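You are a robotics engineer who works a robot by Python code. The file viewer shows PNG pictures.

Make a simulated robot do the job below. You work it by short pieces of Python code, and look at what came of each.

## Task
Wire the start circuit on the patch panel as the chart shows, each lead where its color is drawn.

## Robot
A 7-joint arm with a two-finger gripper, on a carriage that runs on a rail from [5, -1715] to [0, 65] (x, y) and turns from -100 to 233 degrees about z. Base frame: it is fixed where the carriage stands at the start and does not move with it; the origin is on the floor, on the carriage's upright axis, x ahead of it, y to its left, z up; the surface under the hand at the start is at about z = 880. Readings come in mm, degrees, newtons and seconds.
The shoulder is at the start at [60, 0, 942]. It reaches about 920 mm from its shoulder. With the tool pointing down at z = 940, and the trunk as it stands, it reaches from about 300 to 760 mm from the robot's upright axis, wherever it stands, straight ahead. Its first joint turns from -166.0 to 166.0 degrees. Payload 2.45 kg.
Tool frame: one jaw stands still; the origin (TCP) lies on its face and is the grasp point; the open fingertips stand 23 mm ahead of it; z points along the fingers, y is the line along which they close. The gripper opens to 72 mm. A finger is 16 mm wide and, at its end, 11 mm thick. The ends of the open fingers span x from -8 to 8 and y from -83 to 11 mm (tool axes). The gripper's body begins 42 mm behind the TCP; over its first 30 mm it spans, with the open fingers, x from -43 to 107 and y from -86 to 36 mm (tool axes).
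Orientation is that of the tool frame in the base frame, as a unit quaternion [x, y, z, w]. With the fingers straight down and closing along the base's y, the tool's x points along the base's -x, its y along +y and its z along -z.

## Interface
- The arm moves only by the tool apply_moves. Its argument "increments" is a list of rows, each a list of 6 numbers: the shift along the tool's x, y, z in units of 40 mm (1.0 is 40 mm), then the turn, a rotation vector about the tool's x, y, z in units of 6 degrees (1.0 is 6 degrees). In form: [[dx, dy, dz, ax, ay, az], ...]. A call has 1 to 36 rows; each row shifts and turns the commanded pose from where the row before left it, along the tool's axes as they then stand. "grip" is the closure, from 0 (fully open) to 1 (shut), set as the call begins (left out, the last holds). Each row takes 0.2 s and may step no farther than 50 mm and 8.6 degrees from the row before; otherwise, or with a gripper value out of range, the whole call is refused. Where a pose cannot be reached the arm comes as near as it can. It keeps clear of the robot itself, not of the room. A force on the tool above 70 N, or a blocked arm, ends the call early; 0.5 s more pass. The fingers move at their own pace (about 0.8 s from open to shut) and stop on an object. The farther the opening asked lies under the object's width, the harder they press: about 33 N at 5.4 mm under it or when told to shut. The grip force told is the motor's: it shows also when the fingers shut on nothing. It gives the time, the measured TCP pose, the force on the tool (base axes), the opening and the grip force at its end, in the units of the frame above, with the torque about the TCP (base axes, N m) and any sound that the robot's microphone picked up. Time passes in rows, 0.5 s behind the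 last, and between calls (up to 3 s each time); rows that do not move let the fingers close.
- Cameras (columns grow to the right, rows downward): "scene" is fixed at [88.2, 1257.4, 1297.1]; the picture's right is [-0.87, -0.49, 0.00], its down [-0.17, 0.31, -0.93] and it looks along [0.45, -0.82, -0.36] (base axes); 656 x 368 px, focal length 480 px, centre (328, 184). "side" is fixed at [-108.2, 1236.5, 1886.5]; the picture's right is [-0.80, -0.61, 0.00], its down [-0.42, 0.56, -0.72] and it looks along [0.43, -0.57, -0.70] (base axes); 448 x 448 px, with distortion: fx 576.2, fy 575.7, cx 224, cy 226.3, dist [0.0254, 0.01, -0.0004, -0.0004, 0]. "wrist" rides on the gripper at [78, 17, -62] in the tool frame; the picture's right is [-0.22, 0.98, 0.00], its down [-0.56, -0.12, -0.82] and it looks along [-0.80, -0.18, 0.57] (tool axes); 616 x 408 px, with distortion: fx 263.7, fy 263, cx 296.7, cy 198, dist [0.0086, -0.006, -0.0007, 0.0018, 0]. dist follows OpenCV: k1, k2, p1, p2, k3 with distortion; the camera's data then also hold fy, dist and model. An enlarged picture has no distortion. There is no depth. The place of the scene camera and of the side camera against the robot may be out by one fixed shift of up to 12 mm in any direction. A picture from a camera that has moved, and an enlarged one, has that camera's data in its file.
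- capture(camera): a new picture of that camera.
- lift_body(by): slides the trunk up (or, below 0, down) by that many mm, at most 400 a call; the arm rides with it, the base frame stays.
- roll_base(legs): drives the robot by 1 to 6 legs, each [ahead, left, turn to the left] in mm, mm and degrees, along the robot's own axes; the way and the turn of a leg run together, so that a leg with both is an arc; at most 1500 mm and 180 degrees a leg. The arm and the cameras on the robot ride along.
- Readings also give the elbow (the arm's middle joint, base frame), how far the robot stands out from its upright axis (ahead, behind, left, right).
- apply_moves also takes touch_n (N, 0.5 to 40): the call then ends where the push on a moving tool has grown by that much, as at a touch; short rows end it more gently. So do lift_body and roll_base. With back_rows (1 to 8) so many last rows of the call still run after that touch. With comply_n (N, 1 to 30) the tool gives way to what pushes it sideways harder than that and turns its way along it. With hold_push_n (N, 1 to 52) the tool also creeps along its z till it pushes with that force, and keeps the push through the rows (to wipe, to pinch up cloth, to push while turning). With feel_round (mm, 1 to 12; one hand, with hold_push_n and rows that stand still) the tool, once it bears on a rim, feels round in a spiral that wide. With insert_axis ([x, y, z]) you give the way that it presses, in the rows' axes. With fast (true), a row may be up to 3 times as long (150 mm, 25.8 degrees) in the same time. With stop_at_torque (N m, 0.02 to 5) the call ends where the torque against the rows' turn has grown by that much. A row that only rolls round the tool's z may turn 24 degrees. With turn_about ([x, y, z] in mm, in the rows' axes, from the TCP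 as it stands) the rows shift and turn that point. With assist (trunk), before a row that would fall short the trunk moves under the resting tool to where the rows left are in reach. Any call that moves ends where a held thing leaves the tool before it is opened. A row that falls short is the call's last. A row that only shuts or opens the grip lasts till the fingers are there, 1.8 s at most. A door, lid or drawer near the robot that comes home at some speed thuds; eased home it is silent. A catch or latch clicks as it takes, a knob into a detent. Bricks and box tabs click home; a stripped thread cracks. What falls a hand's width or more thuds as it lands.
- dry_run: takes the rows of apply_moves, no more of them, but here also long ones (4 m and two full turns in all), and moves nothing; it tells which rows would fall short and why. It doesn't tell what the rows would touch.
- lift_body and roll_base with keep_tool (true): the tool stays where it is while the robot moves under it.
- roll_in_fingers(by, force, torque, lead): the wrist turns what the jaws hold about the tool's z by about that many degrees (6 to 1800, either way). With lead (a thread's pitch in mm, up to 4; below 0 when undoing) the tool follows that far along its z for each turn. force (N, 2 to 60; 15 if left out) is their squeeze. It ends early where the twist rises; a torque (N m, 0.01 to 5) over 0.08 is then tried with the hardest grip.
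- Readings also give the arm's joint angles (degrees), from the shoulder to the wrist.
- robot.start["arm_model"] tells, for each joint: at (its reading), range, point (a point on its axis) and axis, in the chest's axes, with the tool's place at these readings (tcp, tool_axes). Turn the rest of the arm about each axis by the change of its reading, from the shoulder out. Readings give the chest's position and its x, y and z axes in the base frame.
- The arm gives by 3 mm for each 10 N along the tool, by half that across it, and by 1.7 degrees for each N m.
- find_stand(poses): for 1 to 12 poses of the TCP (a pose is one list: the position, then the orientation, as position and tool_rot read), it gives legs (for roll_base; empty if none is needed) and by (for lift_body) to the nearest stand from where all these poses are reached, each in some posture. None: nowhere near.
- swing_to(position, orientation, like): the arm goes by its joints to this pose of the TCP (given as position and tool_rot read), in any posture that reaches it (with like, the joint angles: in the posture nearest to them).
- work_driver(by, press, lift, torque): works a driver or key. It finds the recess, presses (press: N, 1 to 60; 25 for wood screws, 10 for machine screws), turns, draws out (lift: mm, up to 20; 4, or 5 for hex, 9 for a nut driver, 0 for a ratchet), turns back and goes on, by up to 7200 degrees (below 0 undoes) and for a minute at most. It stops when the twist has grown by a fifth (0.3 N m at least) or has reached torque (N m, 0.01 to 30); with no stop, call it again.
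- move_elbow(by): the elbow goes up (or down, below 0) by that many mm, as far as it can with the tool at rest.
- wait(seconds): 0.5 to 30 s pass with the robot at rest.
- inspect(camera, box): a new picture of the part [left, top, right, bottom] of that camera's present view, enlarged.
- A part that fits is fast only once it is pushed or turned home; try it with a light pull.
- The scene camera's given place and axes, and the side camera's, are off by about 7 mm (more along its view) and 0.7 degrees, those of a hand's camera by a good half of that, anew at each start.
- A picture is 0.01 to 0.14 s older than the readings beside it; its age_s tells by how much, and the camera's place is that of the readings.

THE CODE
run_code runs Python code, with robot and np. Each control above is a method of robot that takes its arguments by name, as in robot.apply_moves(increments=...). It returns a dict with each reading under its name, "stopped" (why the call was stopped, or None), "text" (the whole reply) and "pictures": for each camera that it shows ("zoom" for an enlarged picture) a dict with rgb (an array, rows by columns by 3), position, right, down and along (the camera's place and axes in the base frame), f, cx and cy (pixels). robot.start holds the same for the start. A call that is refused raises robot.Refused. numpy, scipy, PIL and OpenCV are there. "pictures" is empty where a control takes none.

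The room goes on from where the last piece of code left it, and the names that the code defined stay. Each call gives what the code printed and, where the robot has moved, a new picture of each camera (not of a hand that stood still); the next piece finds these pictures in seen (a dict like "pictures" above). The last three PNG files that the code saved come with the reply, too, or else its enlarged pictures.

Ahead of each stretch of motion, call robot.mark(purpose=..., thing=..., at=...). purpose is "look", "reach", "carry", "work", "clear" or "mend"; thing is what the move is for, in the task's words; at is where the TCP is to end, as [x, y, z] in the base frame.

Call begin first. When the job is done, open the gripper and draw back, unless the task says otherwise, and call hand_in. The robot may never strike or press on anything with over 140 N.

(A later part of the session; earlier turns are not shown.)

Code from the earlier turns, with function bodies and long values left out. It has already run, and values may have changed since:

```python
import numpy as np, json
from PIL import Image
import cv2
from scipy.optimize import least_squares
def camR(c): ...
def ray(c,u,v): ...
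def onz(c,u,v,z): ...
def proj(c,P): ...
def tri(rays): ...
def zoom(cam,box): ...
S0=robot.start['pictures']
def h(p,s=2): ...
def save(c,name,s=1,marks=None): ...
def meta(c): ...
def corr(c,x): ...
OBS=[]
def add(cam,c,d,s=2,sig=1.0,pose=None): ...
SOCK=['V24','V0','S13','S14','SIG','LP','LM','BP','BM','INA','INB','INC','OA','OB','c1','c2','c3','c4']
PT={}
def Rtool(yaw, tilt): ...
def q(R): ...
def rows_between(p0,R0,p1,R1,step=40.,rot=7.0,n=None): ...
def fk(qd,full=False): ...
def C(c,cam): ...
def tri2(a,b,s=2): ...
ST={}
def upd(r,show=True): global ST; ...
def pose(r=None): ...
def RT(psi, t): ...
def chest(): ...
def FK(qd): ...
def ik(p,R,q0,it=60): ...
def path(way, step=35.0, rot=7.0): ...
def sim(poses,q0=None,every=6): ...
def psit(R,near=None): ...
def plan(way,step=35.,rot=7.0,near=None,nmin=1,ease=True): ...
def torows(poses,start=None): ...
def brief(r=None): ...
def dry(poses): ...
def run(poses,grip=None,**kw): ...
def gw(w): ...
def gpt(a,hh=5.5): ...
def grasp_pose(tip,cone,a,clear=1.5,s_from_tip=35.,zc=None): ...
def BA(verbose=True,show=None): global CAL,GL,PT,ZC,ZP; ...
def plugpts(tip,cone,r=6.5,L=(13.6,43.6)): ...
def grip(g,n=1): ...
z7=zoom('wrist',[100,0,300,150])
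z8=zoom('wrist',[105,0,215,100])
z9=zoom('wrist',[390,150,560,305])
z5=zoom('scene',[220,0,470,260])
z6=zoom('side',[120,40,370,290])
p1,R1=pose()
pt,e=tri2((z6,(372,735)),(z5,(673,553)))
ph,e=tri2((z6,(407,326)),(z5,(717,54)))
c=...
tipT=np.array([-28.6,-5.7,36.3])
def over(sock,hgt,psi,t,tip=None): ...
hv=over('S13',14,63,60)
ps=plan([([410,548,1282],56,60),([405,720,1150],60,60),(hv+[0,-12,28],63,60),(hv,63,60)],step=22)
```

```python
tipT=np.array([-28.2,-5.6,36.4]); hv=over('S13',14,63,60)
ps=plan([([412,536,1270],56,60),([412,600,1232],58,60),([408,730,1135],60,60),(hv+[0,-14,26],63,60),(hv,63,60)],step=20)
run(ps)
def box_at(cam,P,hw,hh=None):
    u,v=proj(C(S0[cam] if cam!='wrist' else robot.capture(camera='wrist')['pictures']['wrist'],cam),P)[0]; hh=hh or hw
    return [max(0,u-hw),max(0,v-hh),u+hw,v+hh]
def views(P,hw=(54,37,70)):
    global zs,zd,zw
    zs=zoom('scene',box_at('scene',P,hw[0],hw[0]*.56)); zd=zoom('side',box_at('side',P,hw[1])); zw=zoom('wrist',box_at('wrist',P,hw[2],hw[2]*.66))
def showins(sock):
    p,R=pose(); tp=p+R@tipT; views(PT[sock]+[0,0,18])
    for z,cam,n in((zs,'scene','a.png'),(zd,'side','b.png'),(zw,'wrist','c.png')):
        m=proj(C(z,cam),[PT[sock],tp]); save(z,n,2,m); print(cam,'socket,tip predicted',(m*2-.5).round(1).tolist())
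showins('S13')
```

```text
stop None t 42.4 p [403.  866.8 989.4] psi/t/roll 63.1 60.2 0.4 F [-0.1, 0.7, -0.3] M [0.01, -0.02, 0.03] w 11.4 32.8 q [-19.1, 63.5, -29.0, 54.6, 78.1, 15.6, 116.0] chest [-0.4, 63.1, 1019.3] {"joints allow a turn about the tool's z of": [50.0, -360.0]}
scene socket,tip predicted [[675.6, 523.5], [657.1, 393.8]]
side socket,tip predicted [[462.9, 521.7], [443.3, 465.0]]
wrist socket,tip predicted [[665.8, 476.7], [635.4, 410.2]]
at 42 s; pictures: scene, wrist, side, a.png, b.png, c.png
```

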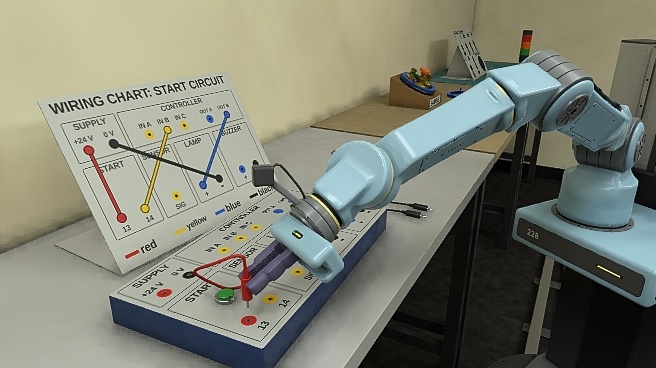

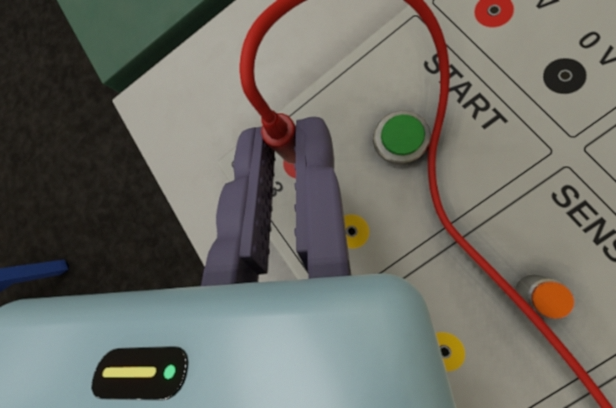

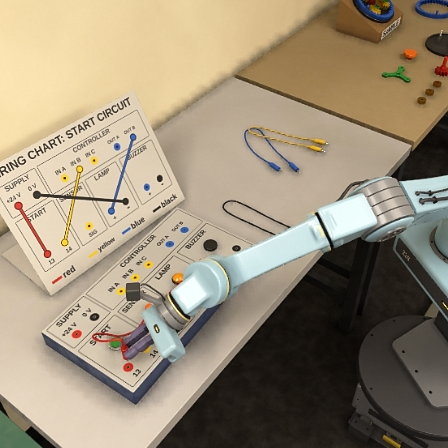

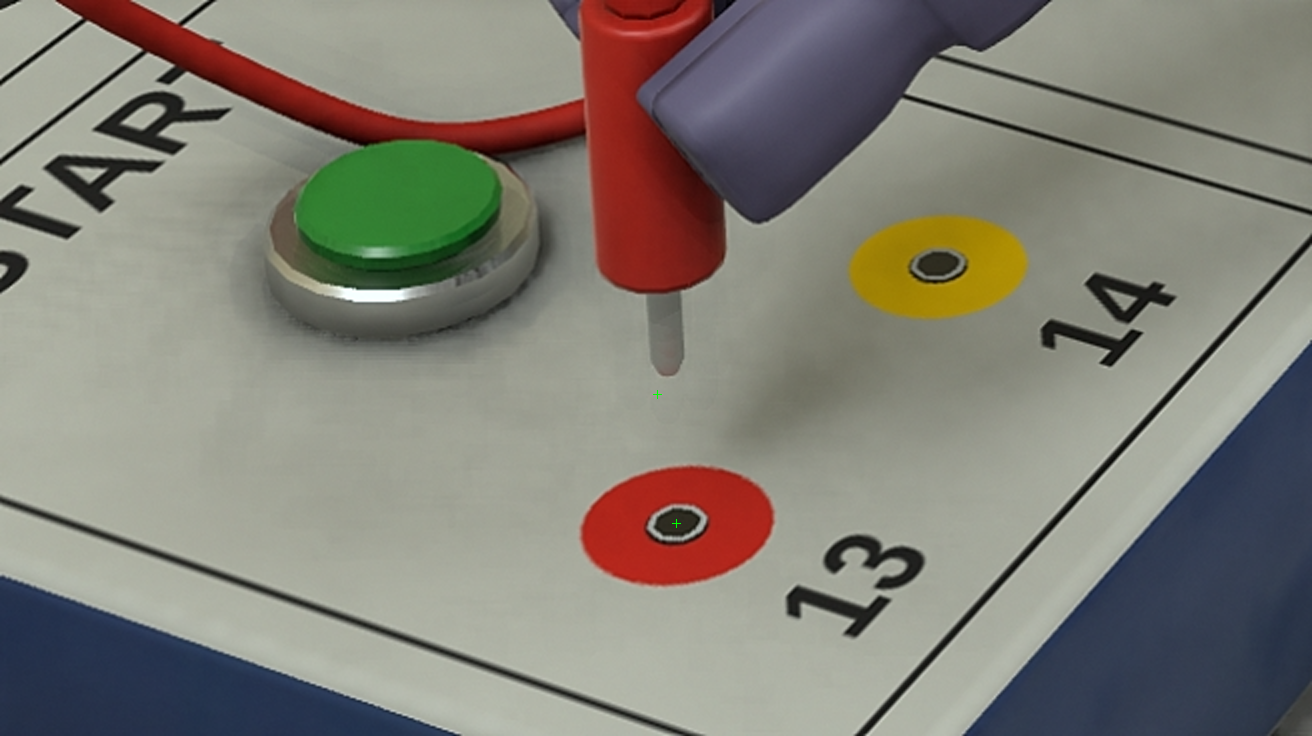

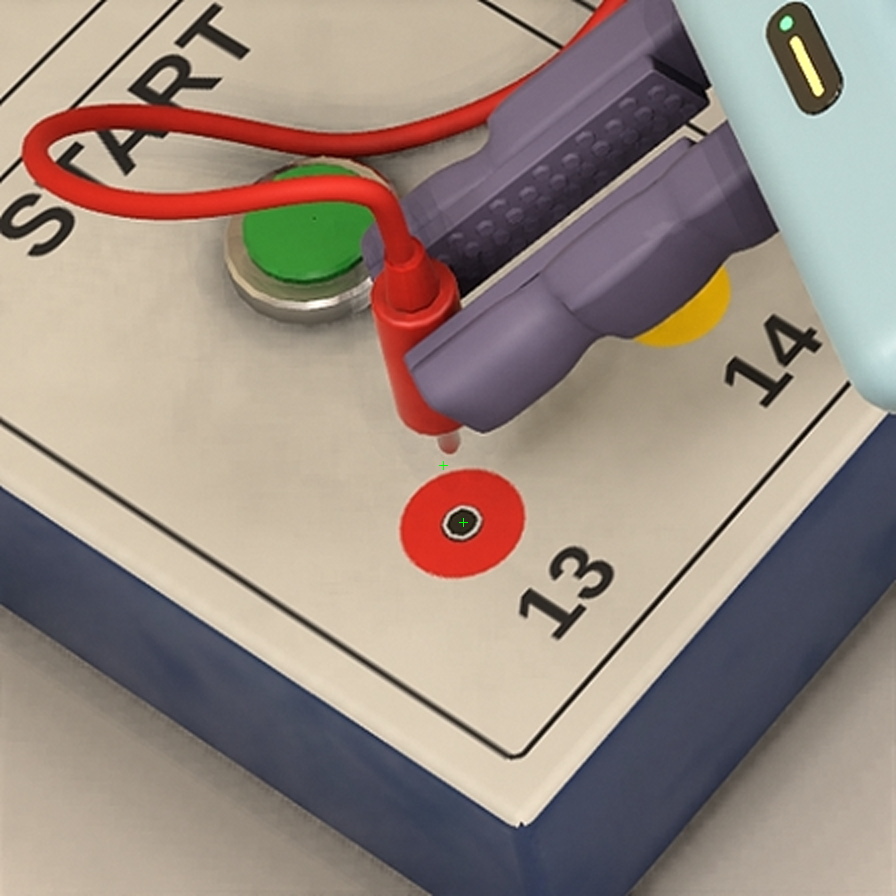

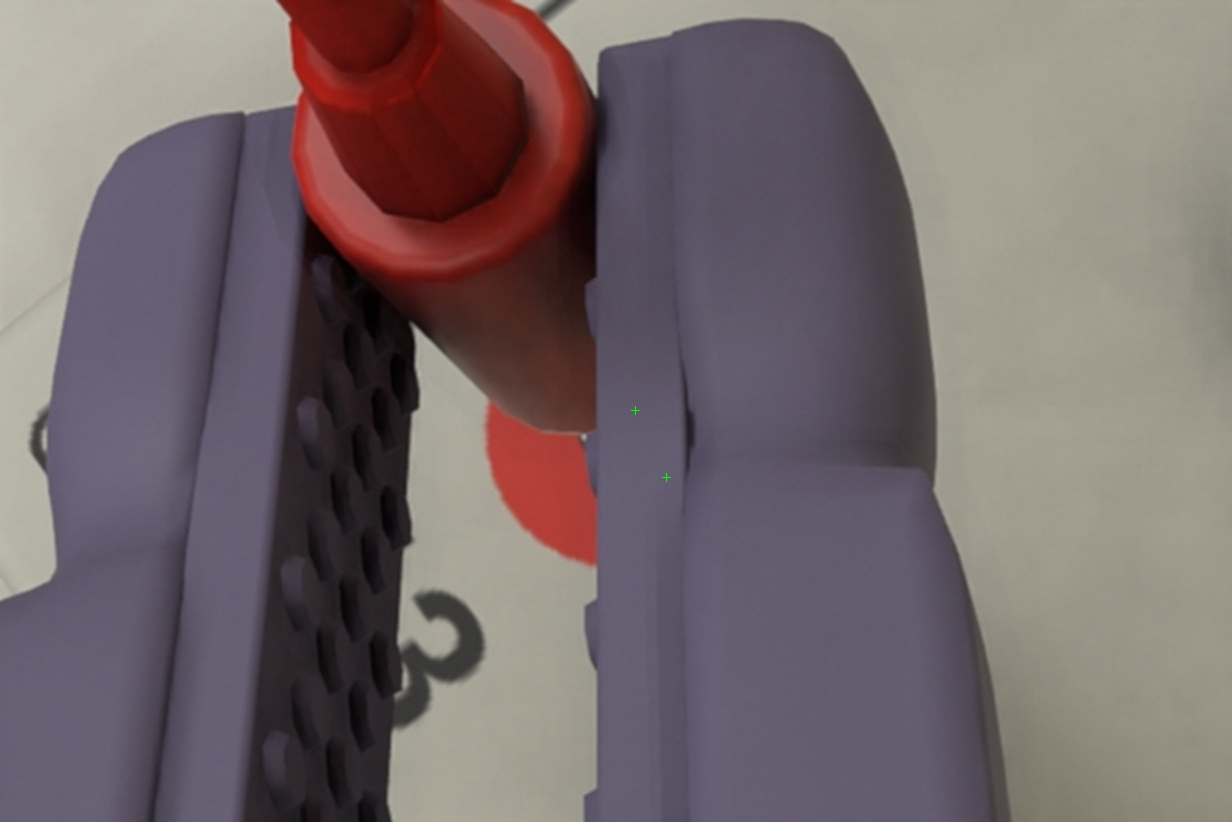

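```python
from scipy import ndimage as ndi
def findsock(z,cam,k,dbg=False):
    c=C(z,cam); P0=PT[k]; u0,v0=proj(c,P0)[0]
    ring=proj(c,[P0+10*np.array([np.cos(a),np.sin(a),0]) for a in np.linspace(0,6.28,16)]); A=cv2.contourArea(ring.astype(np.float32))
    im=cv2.GaussianBlur(z['rgb'],(0,0),.8).astype(float); r,g,b=im[...,0],im[...,1],im[...,2]
    col={'V24':'r','S13':'r','V0':'k','LM':'k','BM':'k','LP':'b','BP':'b','OA':'b','OB':'b'}.get(k,'y')
    m={'r':(r>1.6*g)&(r>1.6*b),'y':(g>1.6*b)&(r>1.6*b)&(g>.6*r),'b':(b>1.5*r),'k':im.max(2)<100}[col]
    m=ndi.binary_fill_holes(m); L,n=ndi.label(m); best=None
    for i in range(1,n+1):
        mm=(L==i); a=mm.sum()
        if not .7*A<a<1.5*A: continue
        cs,_=cv2.findContours(mm.astype(np.uint8),cv2.RETR_EXTERNAL,cv2.CHAIN_APPROX_NONE); ct=cs[0][:,0,:].astype(float)+.5
        if ct[:,0].min()<1 or ct[:,1].min()<1 or ct[:,0].max()>m.shape[1]-1 or ct[:,1].max()>m.shape[0]-1: continue
        W=np.array([onz(c,u,v,ZP)[:2] for u,v in ct[::3]])
        s=least_squares(lambda x:np.linalg.norm(W-x[:2],axis=1)-x[2],np.r_[W.mean(0),10],loss='cauchy',f_scale=.2)
        d=np.linalg.norm(s.x[:2]-P0[:2]); rms=np.sqrt(np.mean(s.fun**2))
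        if d<10 and rms<.45: best=(proj(c,np.r_[s.x[:2],ZP])[0],s.x,rms)
    return best
def addsock(cam,ks,hw=None,sig=1.,do=True):
    base=robot.capture(camera=cam)['pictures'][cam]
    for k in ks:
        u,v=proj(C(base,cam),PT[k])[0]; H,Wd=base['rgb'].shape[:2]
        if not(5<u<Wd-5 and 5<v<H-5): continue
        if camR(base)[2]@(PT[k]-base['position'])<0: continue
        w=max(Wd/12,20); hh=w*H/Wd
        z=zoom(cam,[max(0,u-w),max(0,v-hh),min(Wd,u+w),min(H,v+hh)]); b=findsock(z,cam,k)
        if b is None: continue
        print(cam,k,'off',b[1][:2]-PT[k][:2],'r %.2f rms %.2f'%(b[1][2],b[2]))
        if do: OBS.append((cam,meta(z),tuple(b[0]),k,sig,None))
addsock('wrist',['V24','V0','S14','SIG','INA'],sig=3)
addsock('scene',['V24','V0','S13','S14','INA','INB'],sig=.6); addsock('side',['V24','V0','S13','INA','INB','INC','OA','OB'],sig=.6)
pS,RS=pose()
add('wrist',zw,dict(S13=(622,432)),sig=10)
print(np.linalg.norm(FK(ST['joint angles'])[0]-pS),FK(ST['joint angles'])[0]-pS)
BA(show=['V24','S13','V0','S14'])
ph,e=tri2((zd,(449,454)),(zs,(667,376))); print('held tip',RS.T@(ph-pS),e,'rel. socket',ph-PT['S13'])
```

```text
wrist V24 off [-2.63  3.84] r 9.40 rms 0.05
wrist V0 off [-2.67  4.63] r 9.34 rms 0.04
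scene V24 off [-0.18 -0.09] r 9.43 rms 0.11
scene S13 off [-0.19  0.07] r 9.47 rms 0.09
scene S14 off [-0.17  0.02] r 9.60 rms 0.08
scene INA off [-0.06 -0.03] r 9.62 rms 0.13
scene INB off [-0.14 -0.29] r 9.49 rms 0.16
side V24 off [-0.15  0.01] r 9.49 rms 0.10
side V0 off [-0.08  0.08] r 9.22 rms 0.11
side S13 off [-0.03  0.22] r 9.49 rms 0.10
side INA off [-0.01  0.12] r 9.65 rms 0.10
side INB off [ 0.08 -0.2 ] r 9.61 rms 0.11
side INC off [0.38 0.03] r 9.66 rms 0.11
side OA off [-0.02 -0.01] r 9.33 rms 0.14
side OB off [ 0.06 -0.07] r 9.31 rms 0.14
1.2281694000493781 [-0.71  0.57 -0.83]
cost 57.8 {'side': array([ 0.1 ,  0.53, -0.04, -7.32,  7.8 , 10.06]), 'scene': array([ -0.05,  -0.88,   0.5 , -10.05,   5.71,  -9.84]), 'wrist': array([-0.35, -0.05, -0.11, -1.3 ,  2.18,  7.26])} ZP,ZC 929.95 887.47 [-32.97   7.65  21.32] sd [0.03 0.02 0.03 0.16 0.34 0.24 0.38 0.41]
S13 [404.05 888.14 929.95] [0.36 0.39 0.42]
S14 [407.08 838.13 929.95] [0.37 0.43 0.41]
V0 [539.69 846.21 929.98] [0.38 0.29 0.42]
V24 [536.85 896.04 929.97] [0.37 0.32 0.41]
[('wrist', 'f_m+', [1.7, -2.9]), ('wrist', 'f_m-', [2.0, -2.3]), ('wrist', 'f_u+', [0.1, -4.9]), ('wrist', 'f_f+', [-1.0, -2.2]), ('wrist', 'f_g+', [-1.6, 3.1]), ('wrist', 'f_m+', [2.2, 2.3]), ('wrist', 'f_m-', [2.2, 3.4]), ('wrist', 'f_f+', [-5.4, 3.7])]
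held tip [-27.71  -7.41  37.67] [0.02, 0.02] rel. socket [ 1.17 -1.23 16.64]
at 42 s; pictures: 118_zoom.png, 119_zoom.png, 120_zoom.png
```

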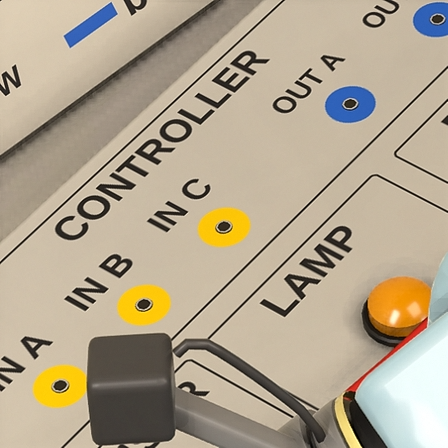

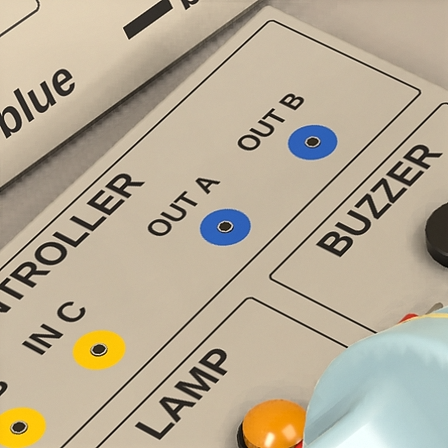

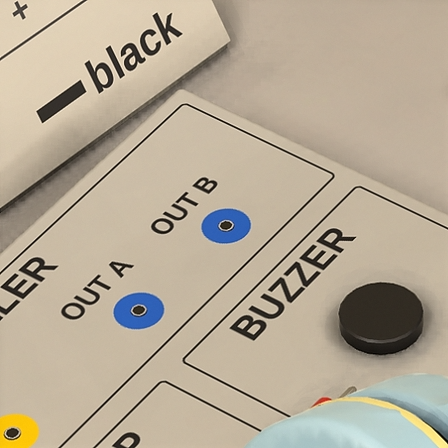

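```python
def fine(P):
    global zs,zd
    zs=zoom('scene',box_at('scene',P,54,30)); zd=zoom('side',box_at('side',P,37))
def crop(z,cam,P,half,s):
    u,v=proj(C(z,cam),P)[0]; H,W=z['rgb'].shape[:2]
    x0=int(np.clip(u-half[0],0,W-2*half[0]));y0=int(np.clip(v-half[1],0,H-2*half[1]))
    im=cv2.resize(np.ascontiguousarray(z['rgb'][y0:y0+2*half[1],x0:x0+2*half[0]]),None,fx=s,fy=s,interpolation=cv2.INTER_CUBIC)
    c=meta(z); c['f']=z['f']*s; c['cx']=(z['cx']-x0)*s; c['cy']=(z['cy']-y0)*s; c['rgb']=im; return c
cs=crop(zs,'scene',PT['S13']+[0,0,28],(90,165),3); cd=crop(zd,'side',PT['S13']+[0,0,25],(60,100),5)
save(cs,'a.png');save(cd,'b.png')
```

```text
at 42 s; pictures: a.png, b.png
```

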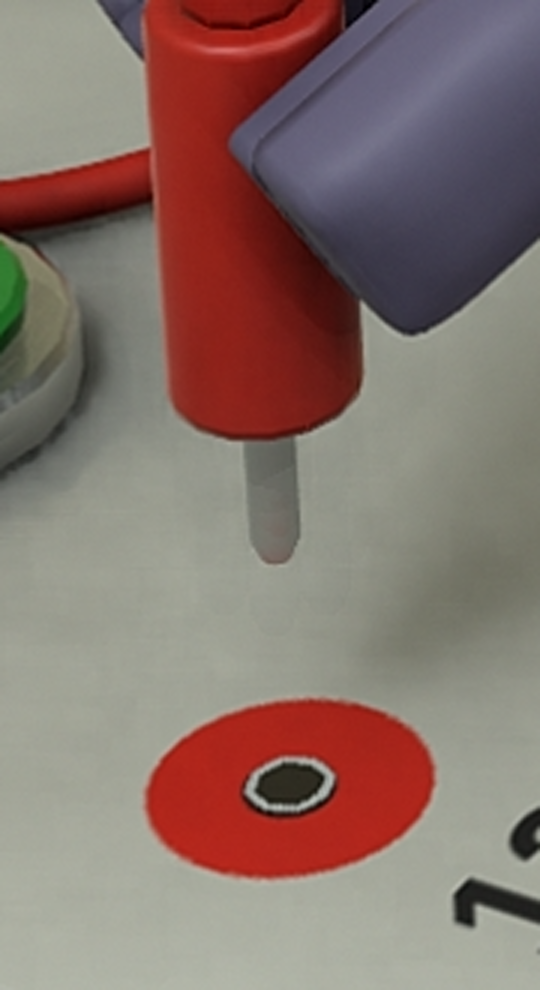

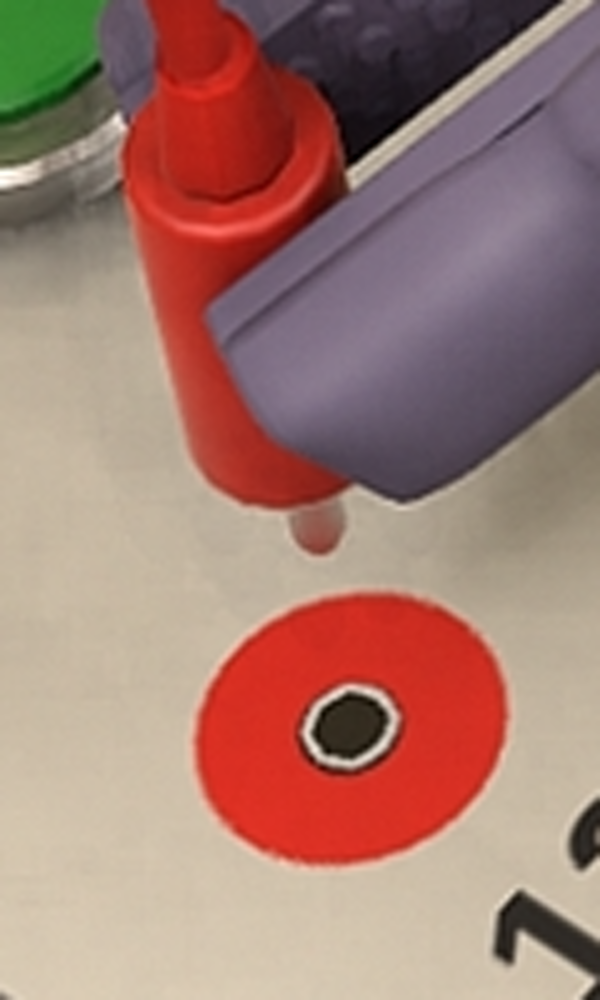

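```python
def colmask(rgb,col):
    im=cv2.GaussianBlur(rgb,(0,0),.7).astype(float); r,g,b=im[...,0],im[...,1],im[...,2]
    if col=='r': f=(r-g)-.55*np.maximum(r-g,0).max()*0; f=(r-g)/(r+g+20)-.30
    elif col=='y': f=((r+g)/2-b)/((r+g)/2+b+20)-.33
    elif col=='b': f=(b-r)/(b+r+20)-.2
    else: f=(105-im.max(2))/200.
    return f,im
PROF=[(13.3,5.7),(13.9,6.35),(42.7,6.35),(43.3,5.7)]
def sil(c,tip,d):
    u=np.cross(d,[0.9,0.1,0.3]); u/=np.linalg.norm(u); v=np.cross(d,u); a=np.linspace(0,2*np.pi,48,endpoint=False)
    Pw=np.concatenate([tip+d*l+r*(np.outer(np.cos(a),u)+np.outer(np.sin(a),v)) for l,r in PROF])
    q_=proj(c,Pw); from scipy.spatial import ConvexHull
    return ConvexHull(q_)
def edgepts(z,col):
    f,im=colmask(z['rgb'],col); m=(f>0).astype(np.uint8)
    cs,_=cv2.findContours(m,cv2.RETR_LIST,cv2.CHAIN_APPROX_NONE); pts=np.concatenate([c[:,0,:] for c in cs if len(c)>20]).astype(float)
    g=cv2.GaussianBlur(m.astype(np.float32),(0,0),1.5); gx=cv2.Sobel(g,cv2.CV_32F,1,0); gy=cv2.Sobel(g,cv2.CV_32F,0,1)
    ii=pts[:,1].astype(int);jj=pts[:,0].astype(int); n=-np.c_[gx[ii,jj],gy[ii,jj]]; n/=np.linalg.norm(n,axis=1)[:,None]+1e-9
    o=pts+4*n; H,W=m.shape; ok=(o[:,0]>0)&(o[:,0]<W-1)&(o[:,1]>0)&(o[:,1]<H-1); pts,n,o=pts[ok],n[ok],o[ok]
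    oc=im[o[:,1].round().astype(int),o[:,0].round().astype(int)]
    ok=(oc[:,1]>95)&(oc[:,1]>=oc[:,2]-3)&(np.abs(oc[:,0]-oc[:,1])<35)
    return pts[ok]+.5+.5*n[ok],n[ok]
def fitplug(viewsl,col,tip0,d0,lean_sd=1.0,draw=True):
    E=[(C(z,cam),)+edgepts(z,col) for z,cam in viewsl]; x=np.zeros(6)
    u=np.cross(d0,[0.9,0.1,0.3]); u/=np.linalg.norm(u); v=np.cross(d0,u)
    def un(x):
        d=d0+np.radians(x[3])*u+np.radians(x[4])*v; return tip0+x[:3],d/np.linalg.norm(d)
    def dist(c,pts,x):
        tip,d=un(x); eq=sil(c,tip,d).equations; D=pts@eq[:,:2].T+eq[:,2]; k=D.argmax(1)
        sc=c['f']/((tip+25*d-c['position'])@c['along']); return D.max(1)/sc-x[5],eq[k,:2]
    for gate in(3.5,1.5,.7,.5):
        sel=[]
        for c,pts,n in E:
            D,N=dist(c,pts,x); sel.append(pts[(np.abs(D)<gate)&((N*n).sum(1)>.85)])
        def res(x): return np.concatenate([dist(c,s_,x)[0]/.3 for (c,_,_),s_ in zip(E,sel)]+[x[3:5]/lean_sd,[x[5]/.3],x[:3]/5])
        s=least_squares(res,x,loss='soft_l1',f_scale=1.,diff_step=None,x_scale=1); x=s.x
    tip,d=un(x); sd=np.sqrt(np.diag(np.linalg.pinv(s.jac.T@s.jac)))
    print('fit n',[len(a) for a in sel],'rms %.2f'%(.3*np.sqrt(np.mean(s.fun**2))),'dr %.2f'%x[5],'sd',sd[:5])
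    if draw:
        for (z,cam),(c,_,_),s_,n in zip(viewsl,E,sel,('a.png','b.png','c.png')):
            im=cv2.resize(np.ascontiguousarray(z['rgb']),None,fx=2,fy=2,interpolation=cv2.INTER_CUBIC); hl=sil(c,tip,d)
            cv2.polylines(im,[np.round(hl.points[hl.vertices]*2-.5).astype(np.int32)],True,(0,255,255),1)
            for p_ in s_[::2]: cv2.circle(im,(int(p_[0]*2),int(p_[1]*2)),1,(0,255,0),-1)
            t_=proj(c,tip)[0]*2; cv2.drawMarker(im,(int(t_[0]),int(t_[1])),(255,0,255),cv2.MARKER_CROSS,9,1)
            Image.fromarray(im).save(n)
    return tip,d
ph,e=tri2((cd,(320,538)),(cs,(274,556)),s=1); print('manual',ph-PT['S13'],e)
fine(PT['S13']+[0,0,34])
tip,d=fitplug([(zs,'scene'),(zd,'side')],'r',ph,RS@np.array([np.cos(np.radians(30)),0,-.5]))
print('tip rel socket',tip-PT['S13'],'lean',np.degrees(d[:2]),'in tool',RS.T@(tip-pS))
```

```text
manual [ 2.14 -2.34 16.28] [0.01, 0.01]
fit n [184, 94] rms 0.09 dr -0.28 sd [0.18 0.18 0.11 0.46 0.41]
tip rel socket [ 1.61 -2.02 16.23] lean [0.84 0.17] in tool [-28.33  -6.66  37.44]
at 42 s; pictures: a.png, b.png
```

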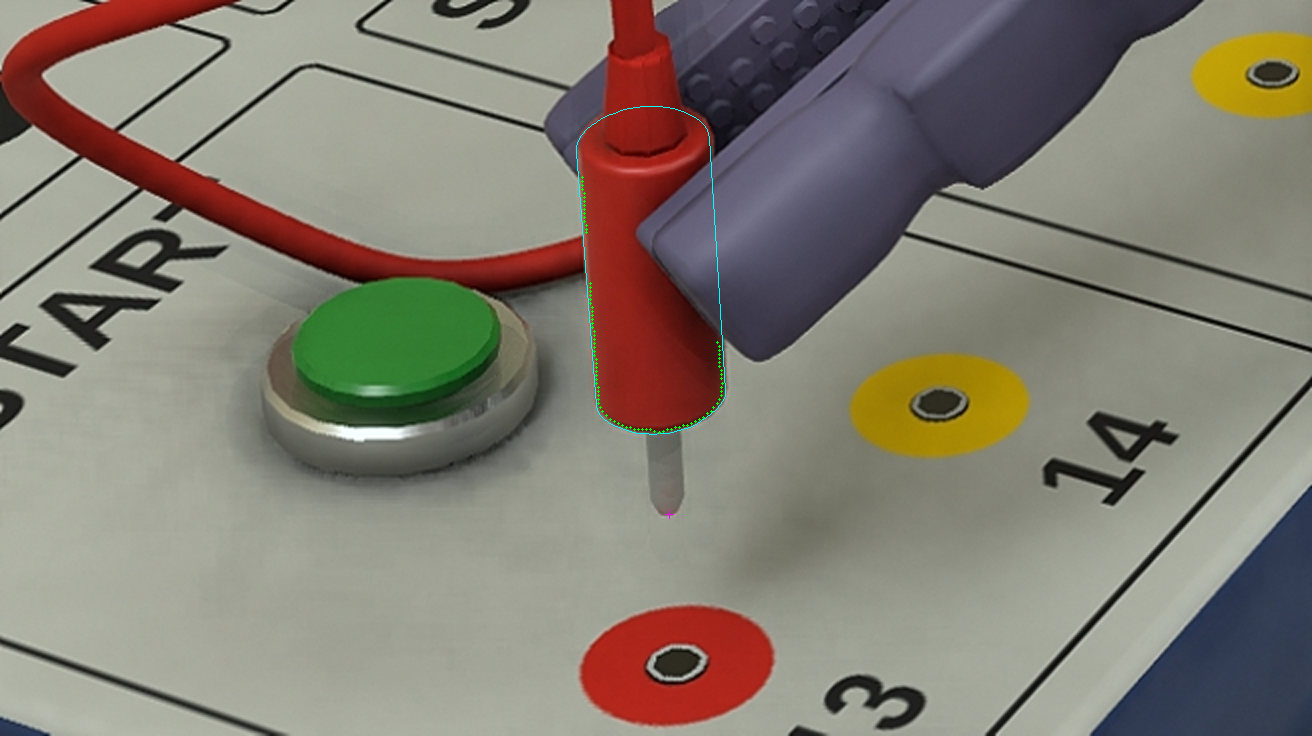

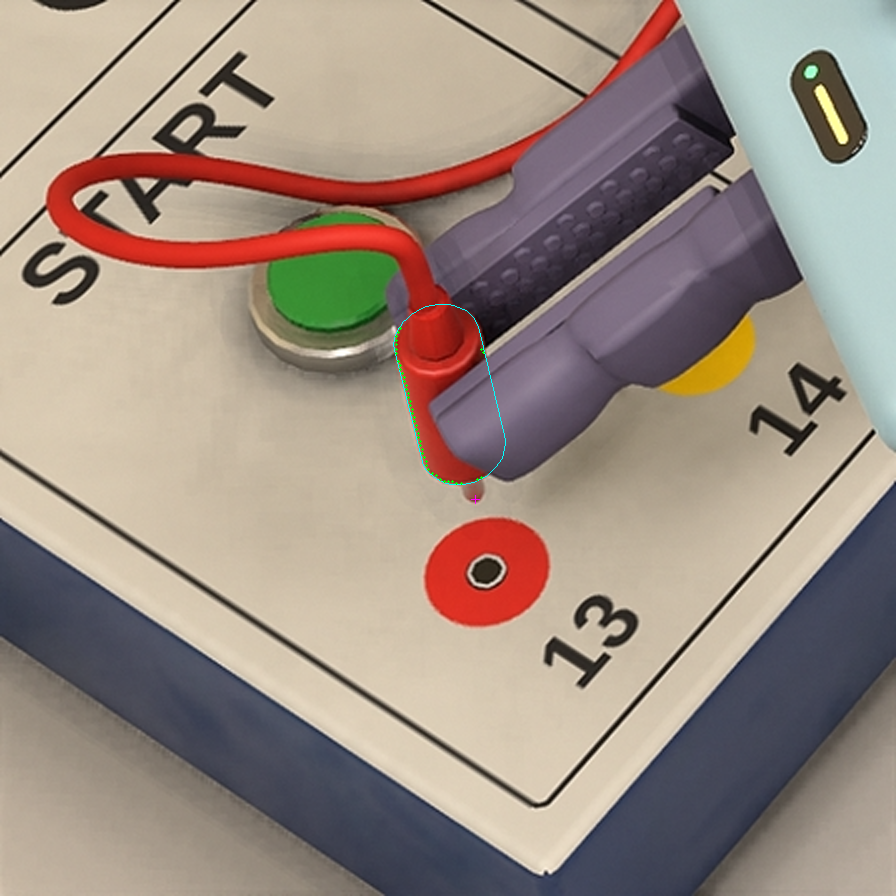

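```python
def rel(dps,grip=None,show=True,**kw):
    p,R=pose(); rows=[[float(v) for v in R.T@np.array(d,float)/40]+[0,0,0] for d in dps]
    if grip is not None: kw['grip']=grip
    upd(robot.apply_moves(increments=rows,**kw),False); brief(); return ST
rel([[-1.2,1.4,-5],[-.6,.7,-6],[0,0,-3.5]])
fine(PT['S13']+[0,0,24])
tip,d=fitplug([(zs,'scene'),(zd,'side')],'r',PT['S13']+[0,0,1.7],d)
print('tip rel socket',tip-PT['S13'],'lean',np.degrees(d[:2]),'in tool',pose()[1].T@(tip-pose()[0]))
```

```text
stop None t 43.5 p [402.1 868.  975.3] psi/t/roll 63.2 60.3 0.4 F [-0.3, 0.2, -0.1] M [0.03, -0.02, -0.03] w 11.4 32.8 q [-18.3, 64.2, -26.4, 54.7, 80.7, 13.5, 112.8] chest [-0.3, 63.2, 1019.3] {"joints allow a turn about the tool's z of": [60.0, -360.0]}
fit n [188, 75] rms 0.09 dr -0.26 sd [0.24 0.26 0.14 0.53 0.44]
tip rel socket [ 0.31 -0.51  1.23] lean [0.36 0.72] in tool [-29.07  -7.1   37.97]
at 44 s; pictures: scene, wrist, side, a.png, b.png
```

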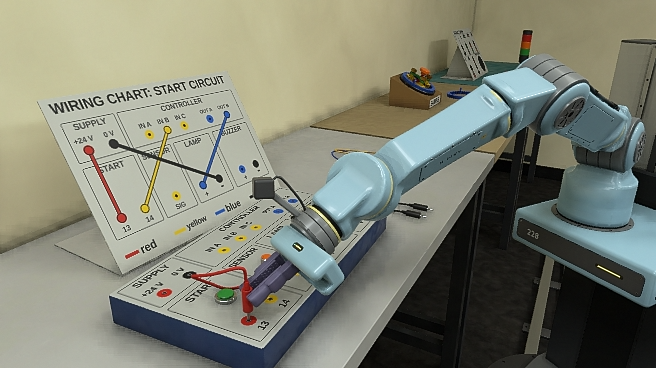

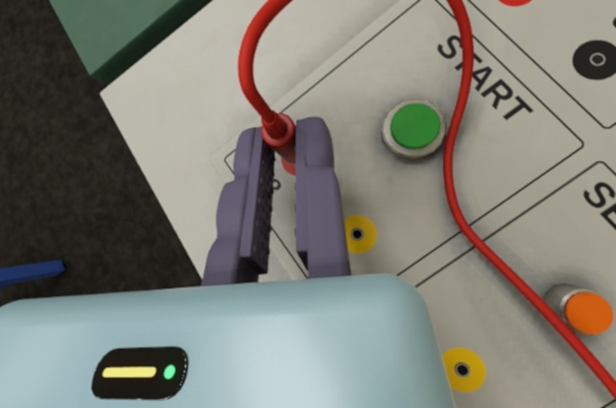

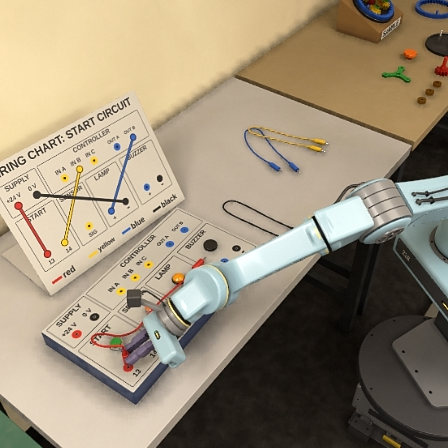

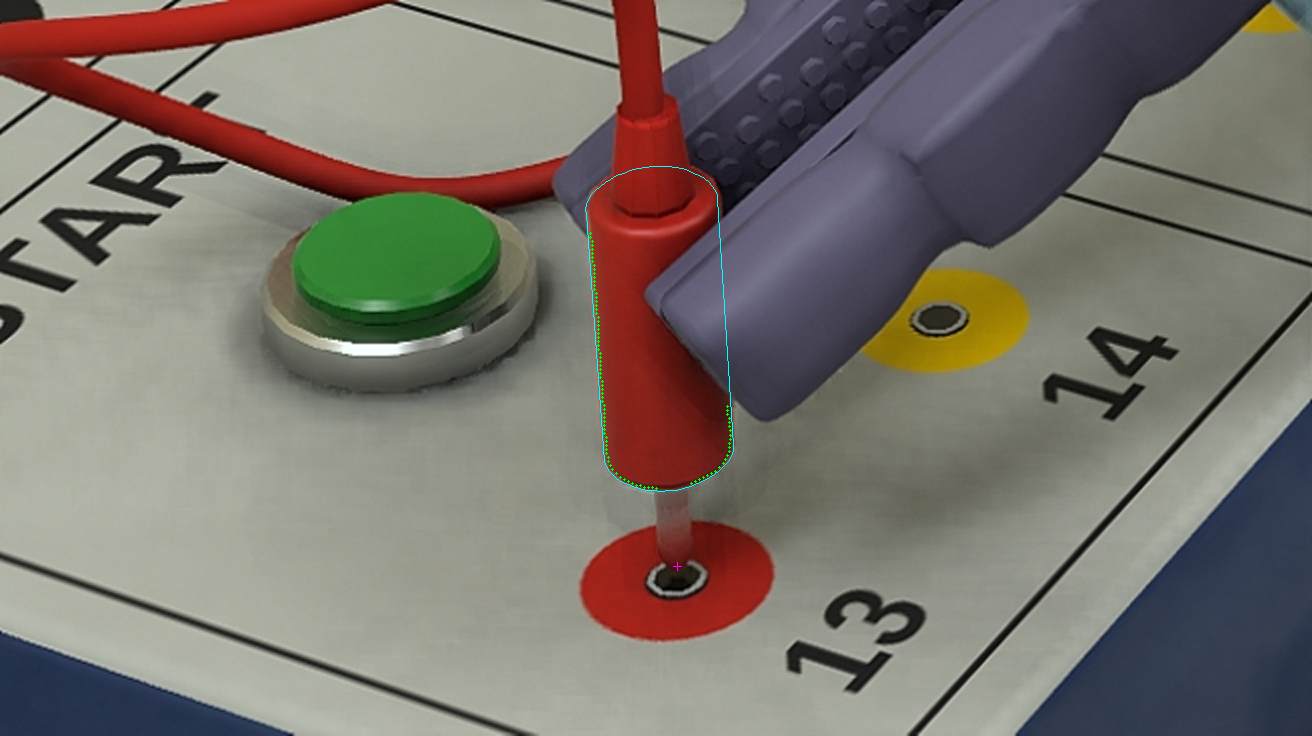

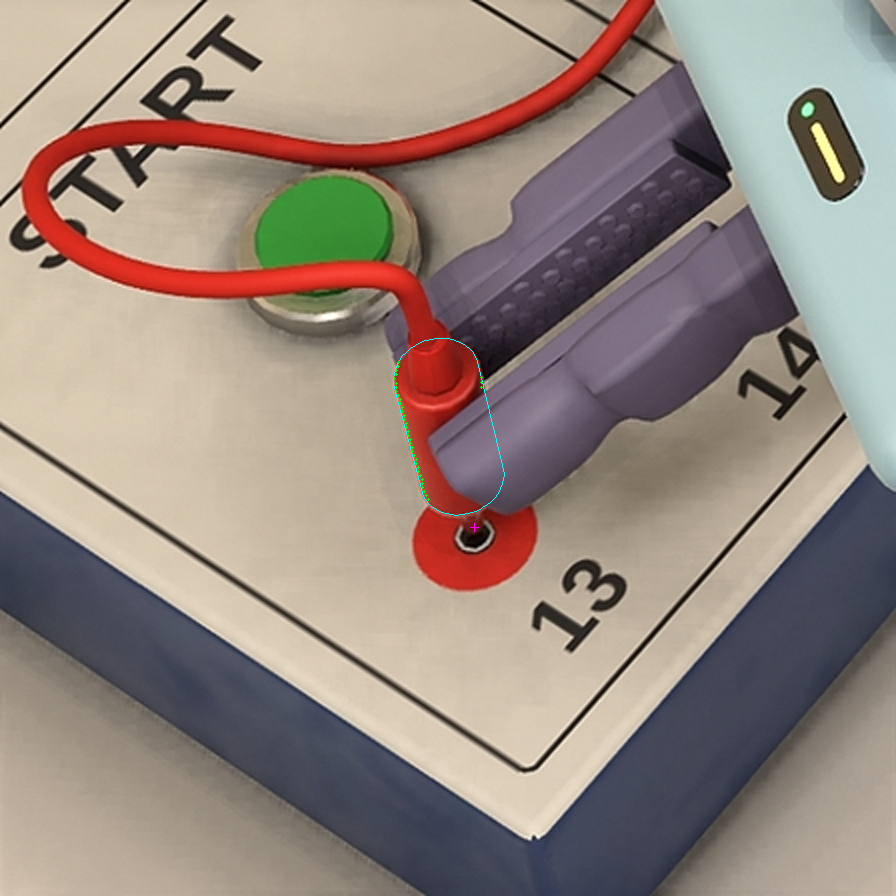

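```python
robot.mark(purpose='work',thing='red plug into socket 13',at=[402,868.5,960.5])
rel([[-.2,.4,-1.5]]+[[0,0,-2]]*8,touch_n=14); print(ST['text'])
fine(PT['S13']+[0,0,20]); save(zs,'a.png',2); save(zd,'b.png',2)
```

```text
stop None t 45.7 p [401.1 869.4 964. ] psi/t/roll 63.0 60.4 -0.0 F [-1.6, -1.5, 9.3] M [0.11, 0.01, 0.03] w 11.4 32.5 q [-17.8, 65.3, -25.4, 54.4, 85.5, 12.9, 108.2] chest [0.8, 62.8, 1020.6] {"joints allow a turn about the tool's z of": [60.0, -360.0]}
time_s: 45.7
position: [401.1, 869.4, 964.0]
tool_rot: [0.737, 0.451, 0.429, -0.263]
ft_force: [-1.6, -1.5, 9.3]
moment: [0.11, 0.01, 0.03]
gripper_width: 11.4
gripper_force: 32.5
joint angles: [-17.8, 65.3, -25.4, 54.4, 85.5, 12.9, 108.2]
elbow: [153.4, 476.8, 1155.4]
joints allow a turn about the tool's z of: [60.0, -360.0]
trunk travel left (down, up): [-503.0, 87.0]
robot x, y, heading: [-1.1, 64.0, 56.4]
stands out: [919.0, 1722.0, 243.0, 1202.0]
chest position: [0.8, 62.8, 1020.6]
chest axes: [[0.5516, 0.8341, 0.0008], [-0.8341, 0.5516, 0.0001], [-0.0004, -0.0007, 1.0]]
at 46 s; pictures: scene, wrist, side, a.png, b.png
```

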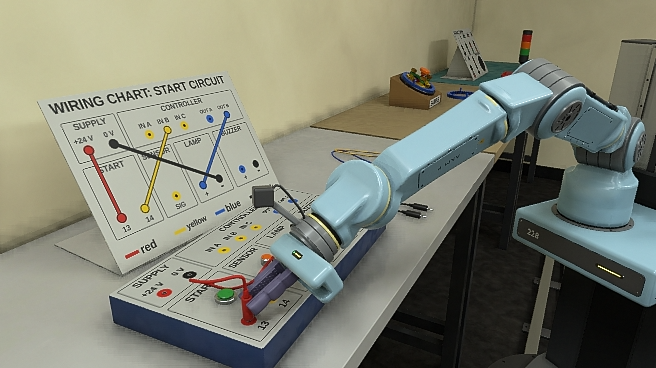

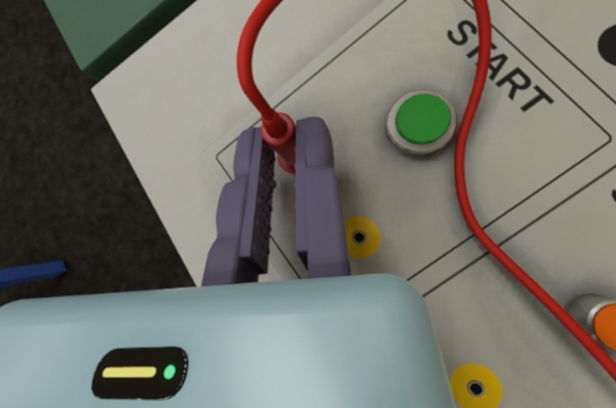

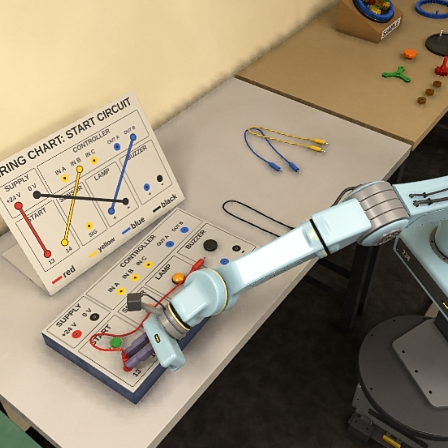

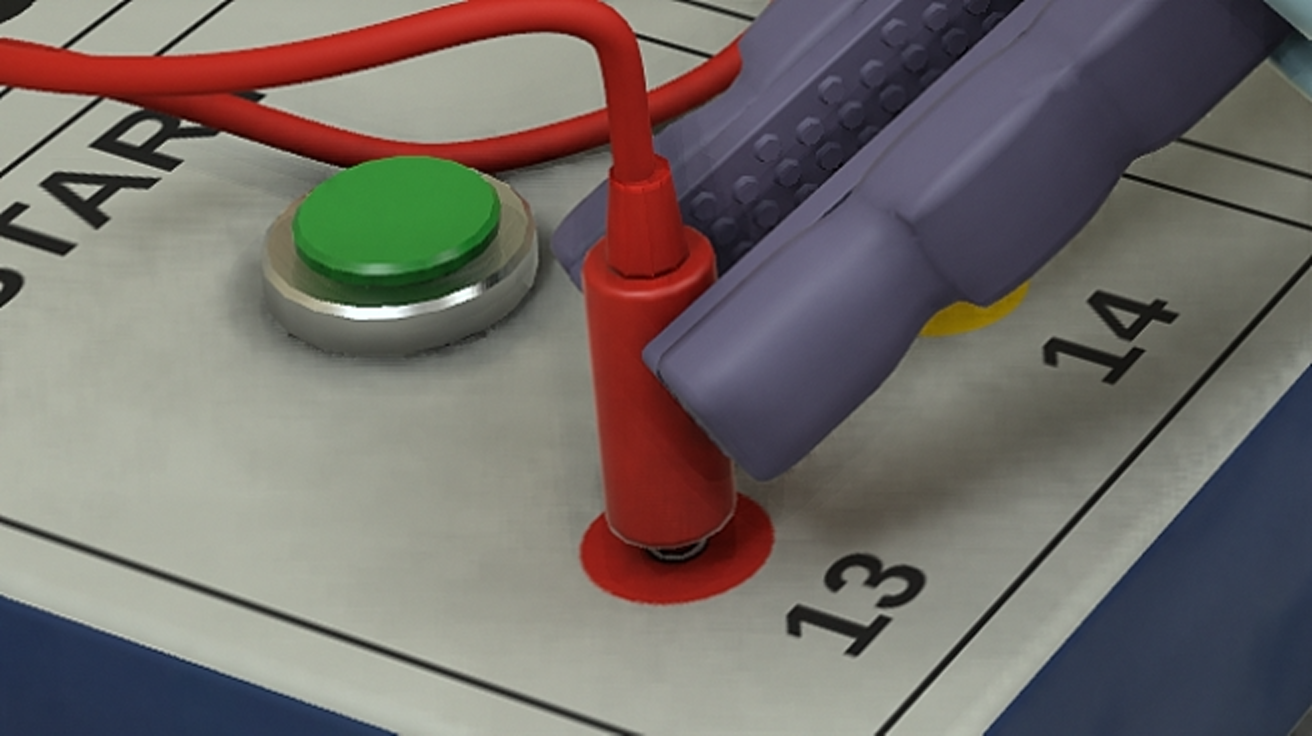

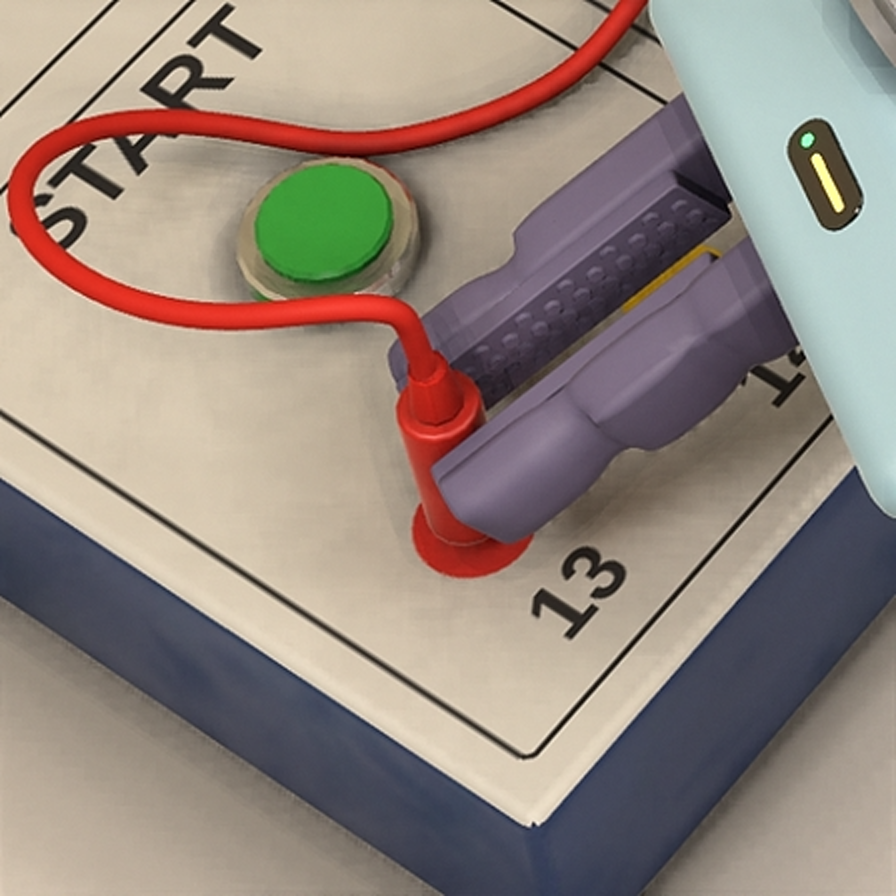

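```python
rel([[0,0,-1.5]]*6,touch_n=12)
fine(PT['S13']+[0,0,20]); save(zs,'a.png',2); save(zd,'b.png',2)
```

```text
stop None t 47.3 p [401.7 869.3 959.2] psi/t/roll 63.2 60.7 -0.0 F [-1.2, -4.0, 15.0] M [0.25, -0.02, -0.06] w 11.4 33.0 q [-17.0, 65.4, -23.2, 54.6, 89.5, 11.3, 103.5] chest [-0.9, 62.6, 1019.0] {"joints allow a turn about the tool's z of": [70.0, -360.0], 'heard': 'snap'}
at 47 s; pictures: scene, wrist, side, a.png, b.png
```

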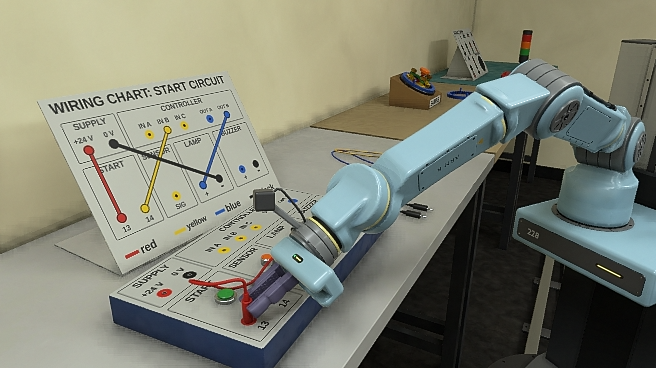

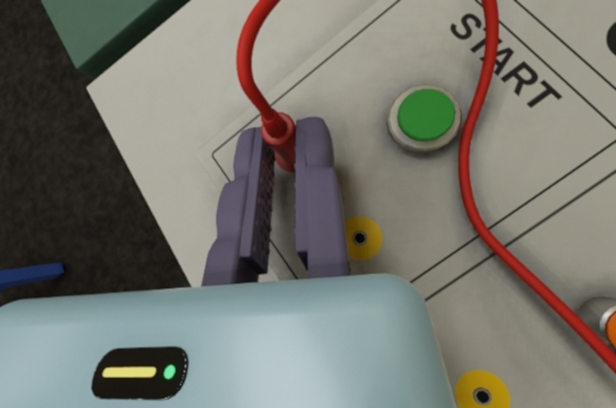

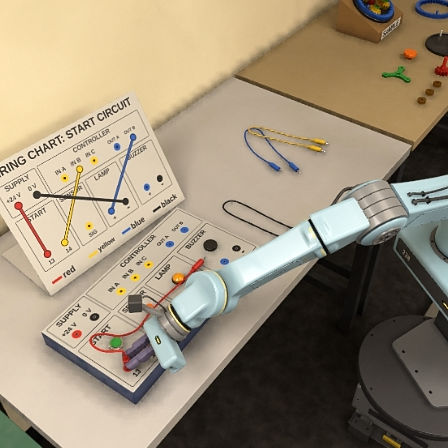

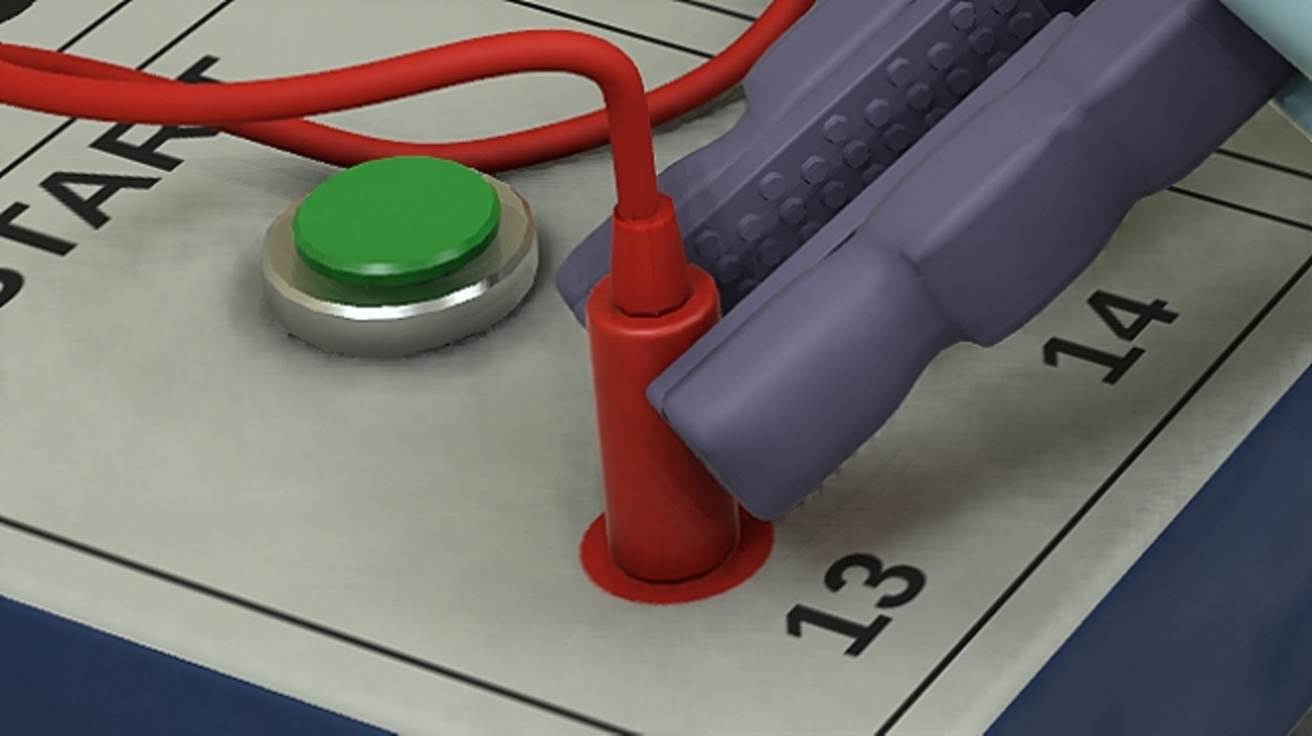

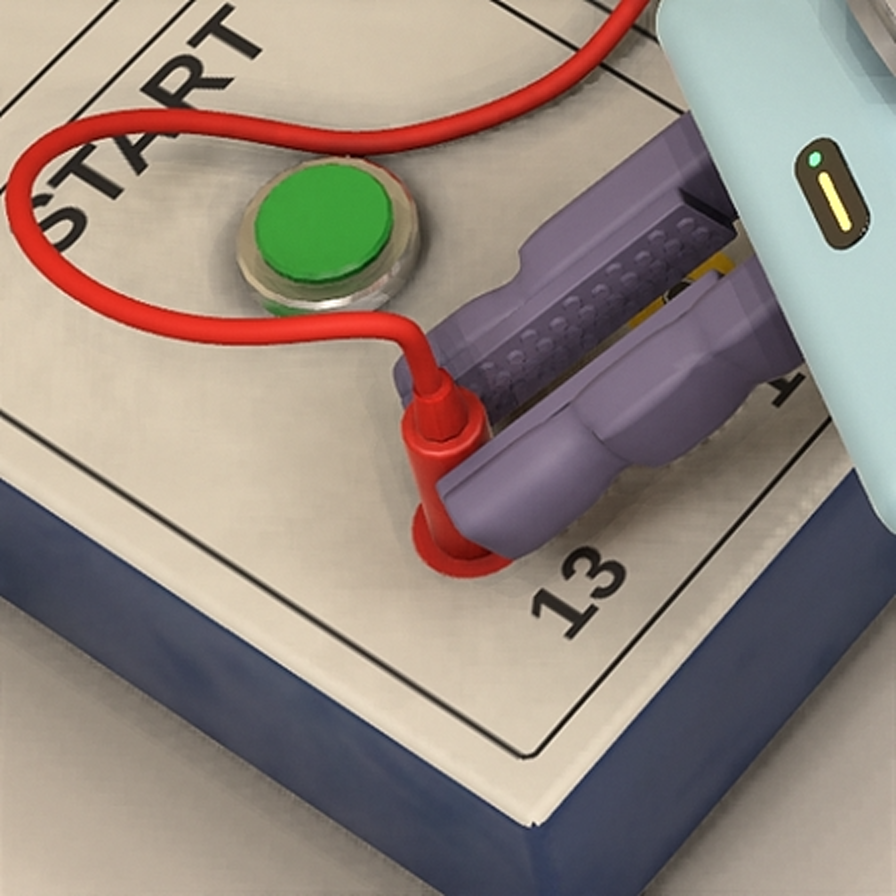

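```python
pSeat=pose()[0]
rel([[0,0,4],[0,0,4],[0,0,3],[0,0,1.5],[0,0,0],[0,0,0]])
fine(PT['S13']+[0,0,20]); save(zs,'a.png',2)
z=zoom('side',[160,225,240,305]); save(z,'b.png',2)
```

```text
stop None t 48.5 p [401.8 869.6 959.6] psi/t/roll 63.1 59.7 0.1 F [-0.9, 0.0, -5.6] M [-0.07, -0.01, -0.01] w 11.4 33.1 q [-18.1, 65.5, -26.2, 54.4, 83.7, 13.5, 110.3] chest [0.3, 62.0, 1019.6] {'mean force': [-0.29, 0.52, -3.91], "joints allow a turn about the tool's z of": [60.0, -360.0]}
at 49 s; pictures: scene, wrist, side, a.png, b.png
```

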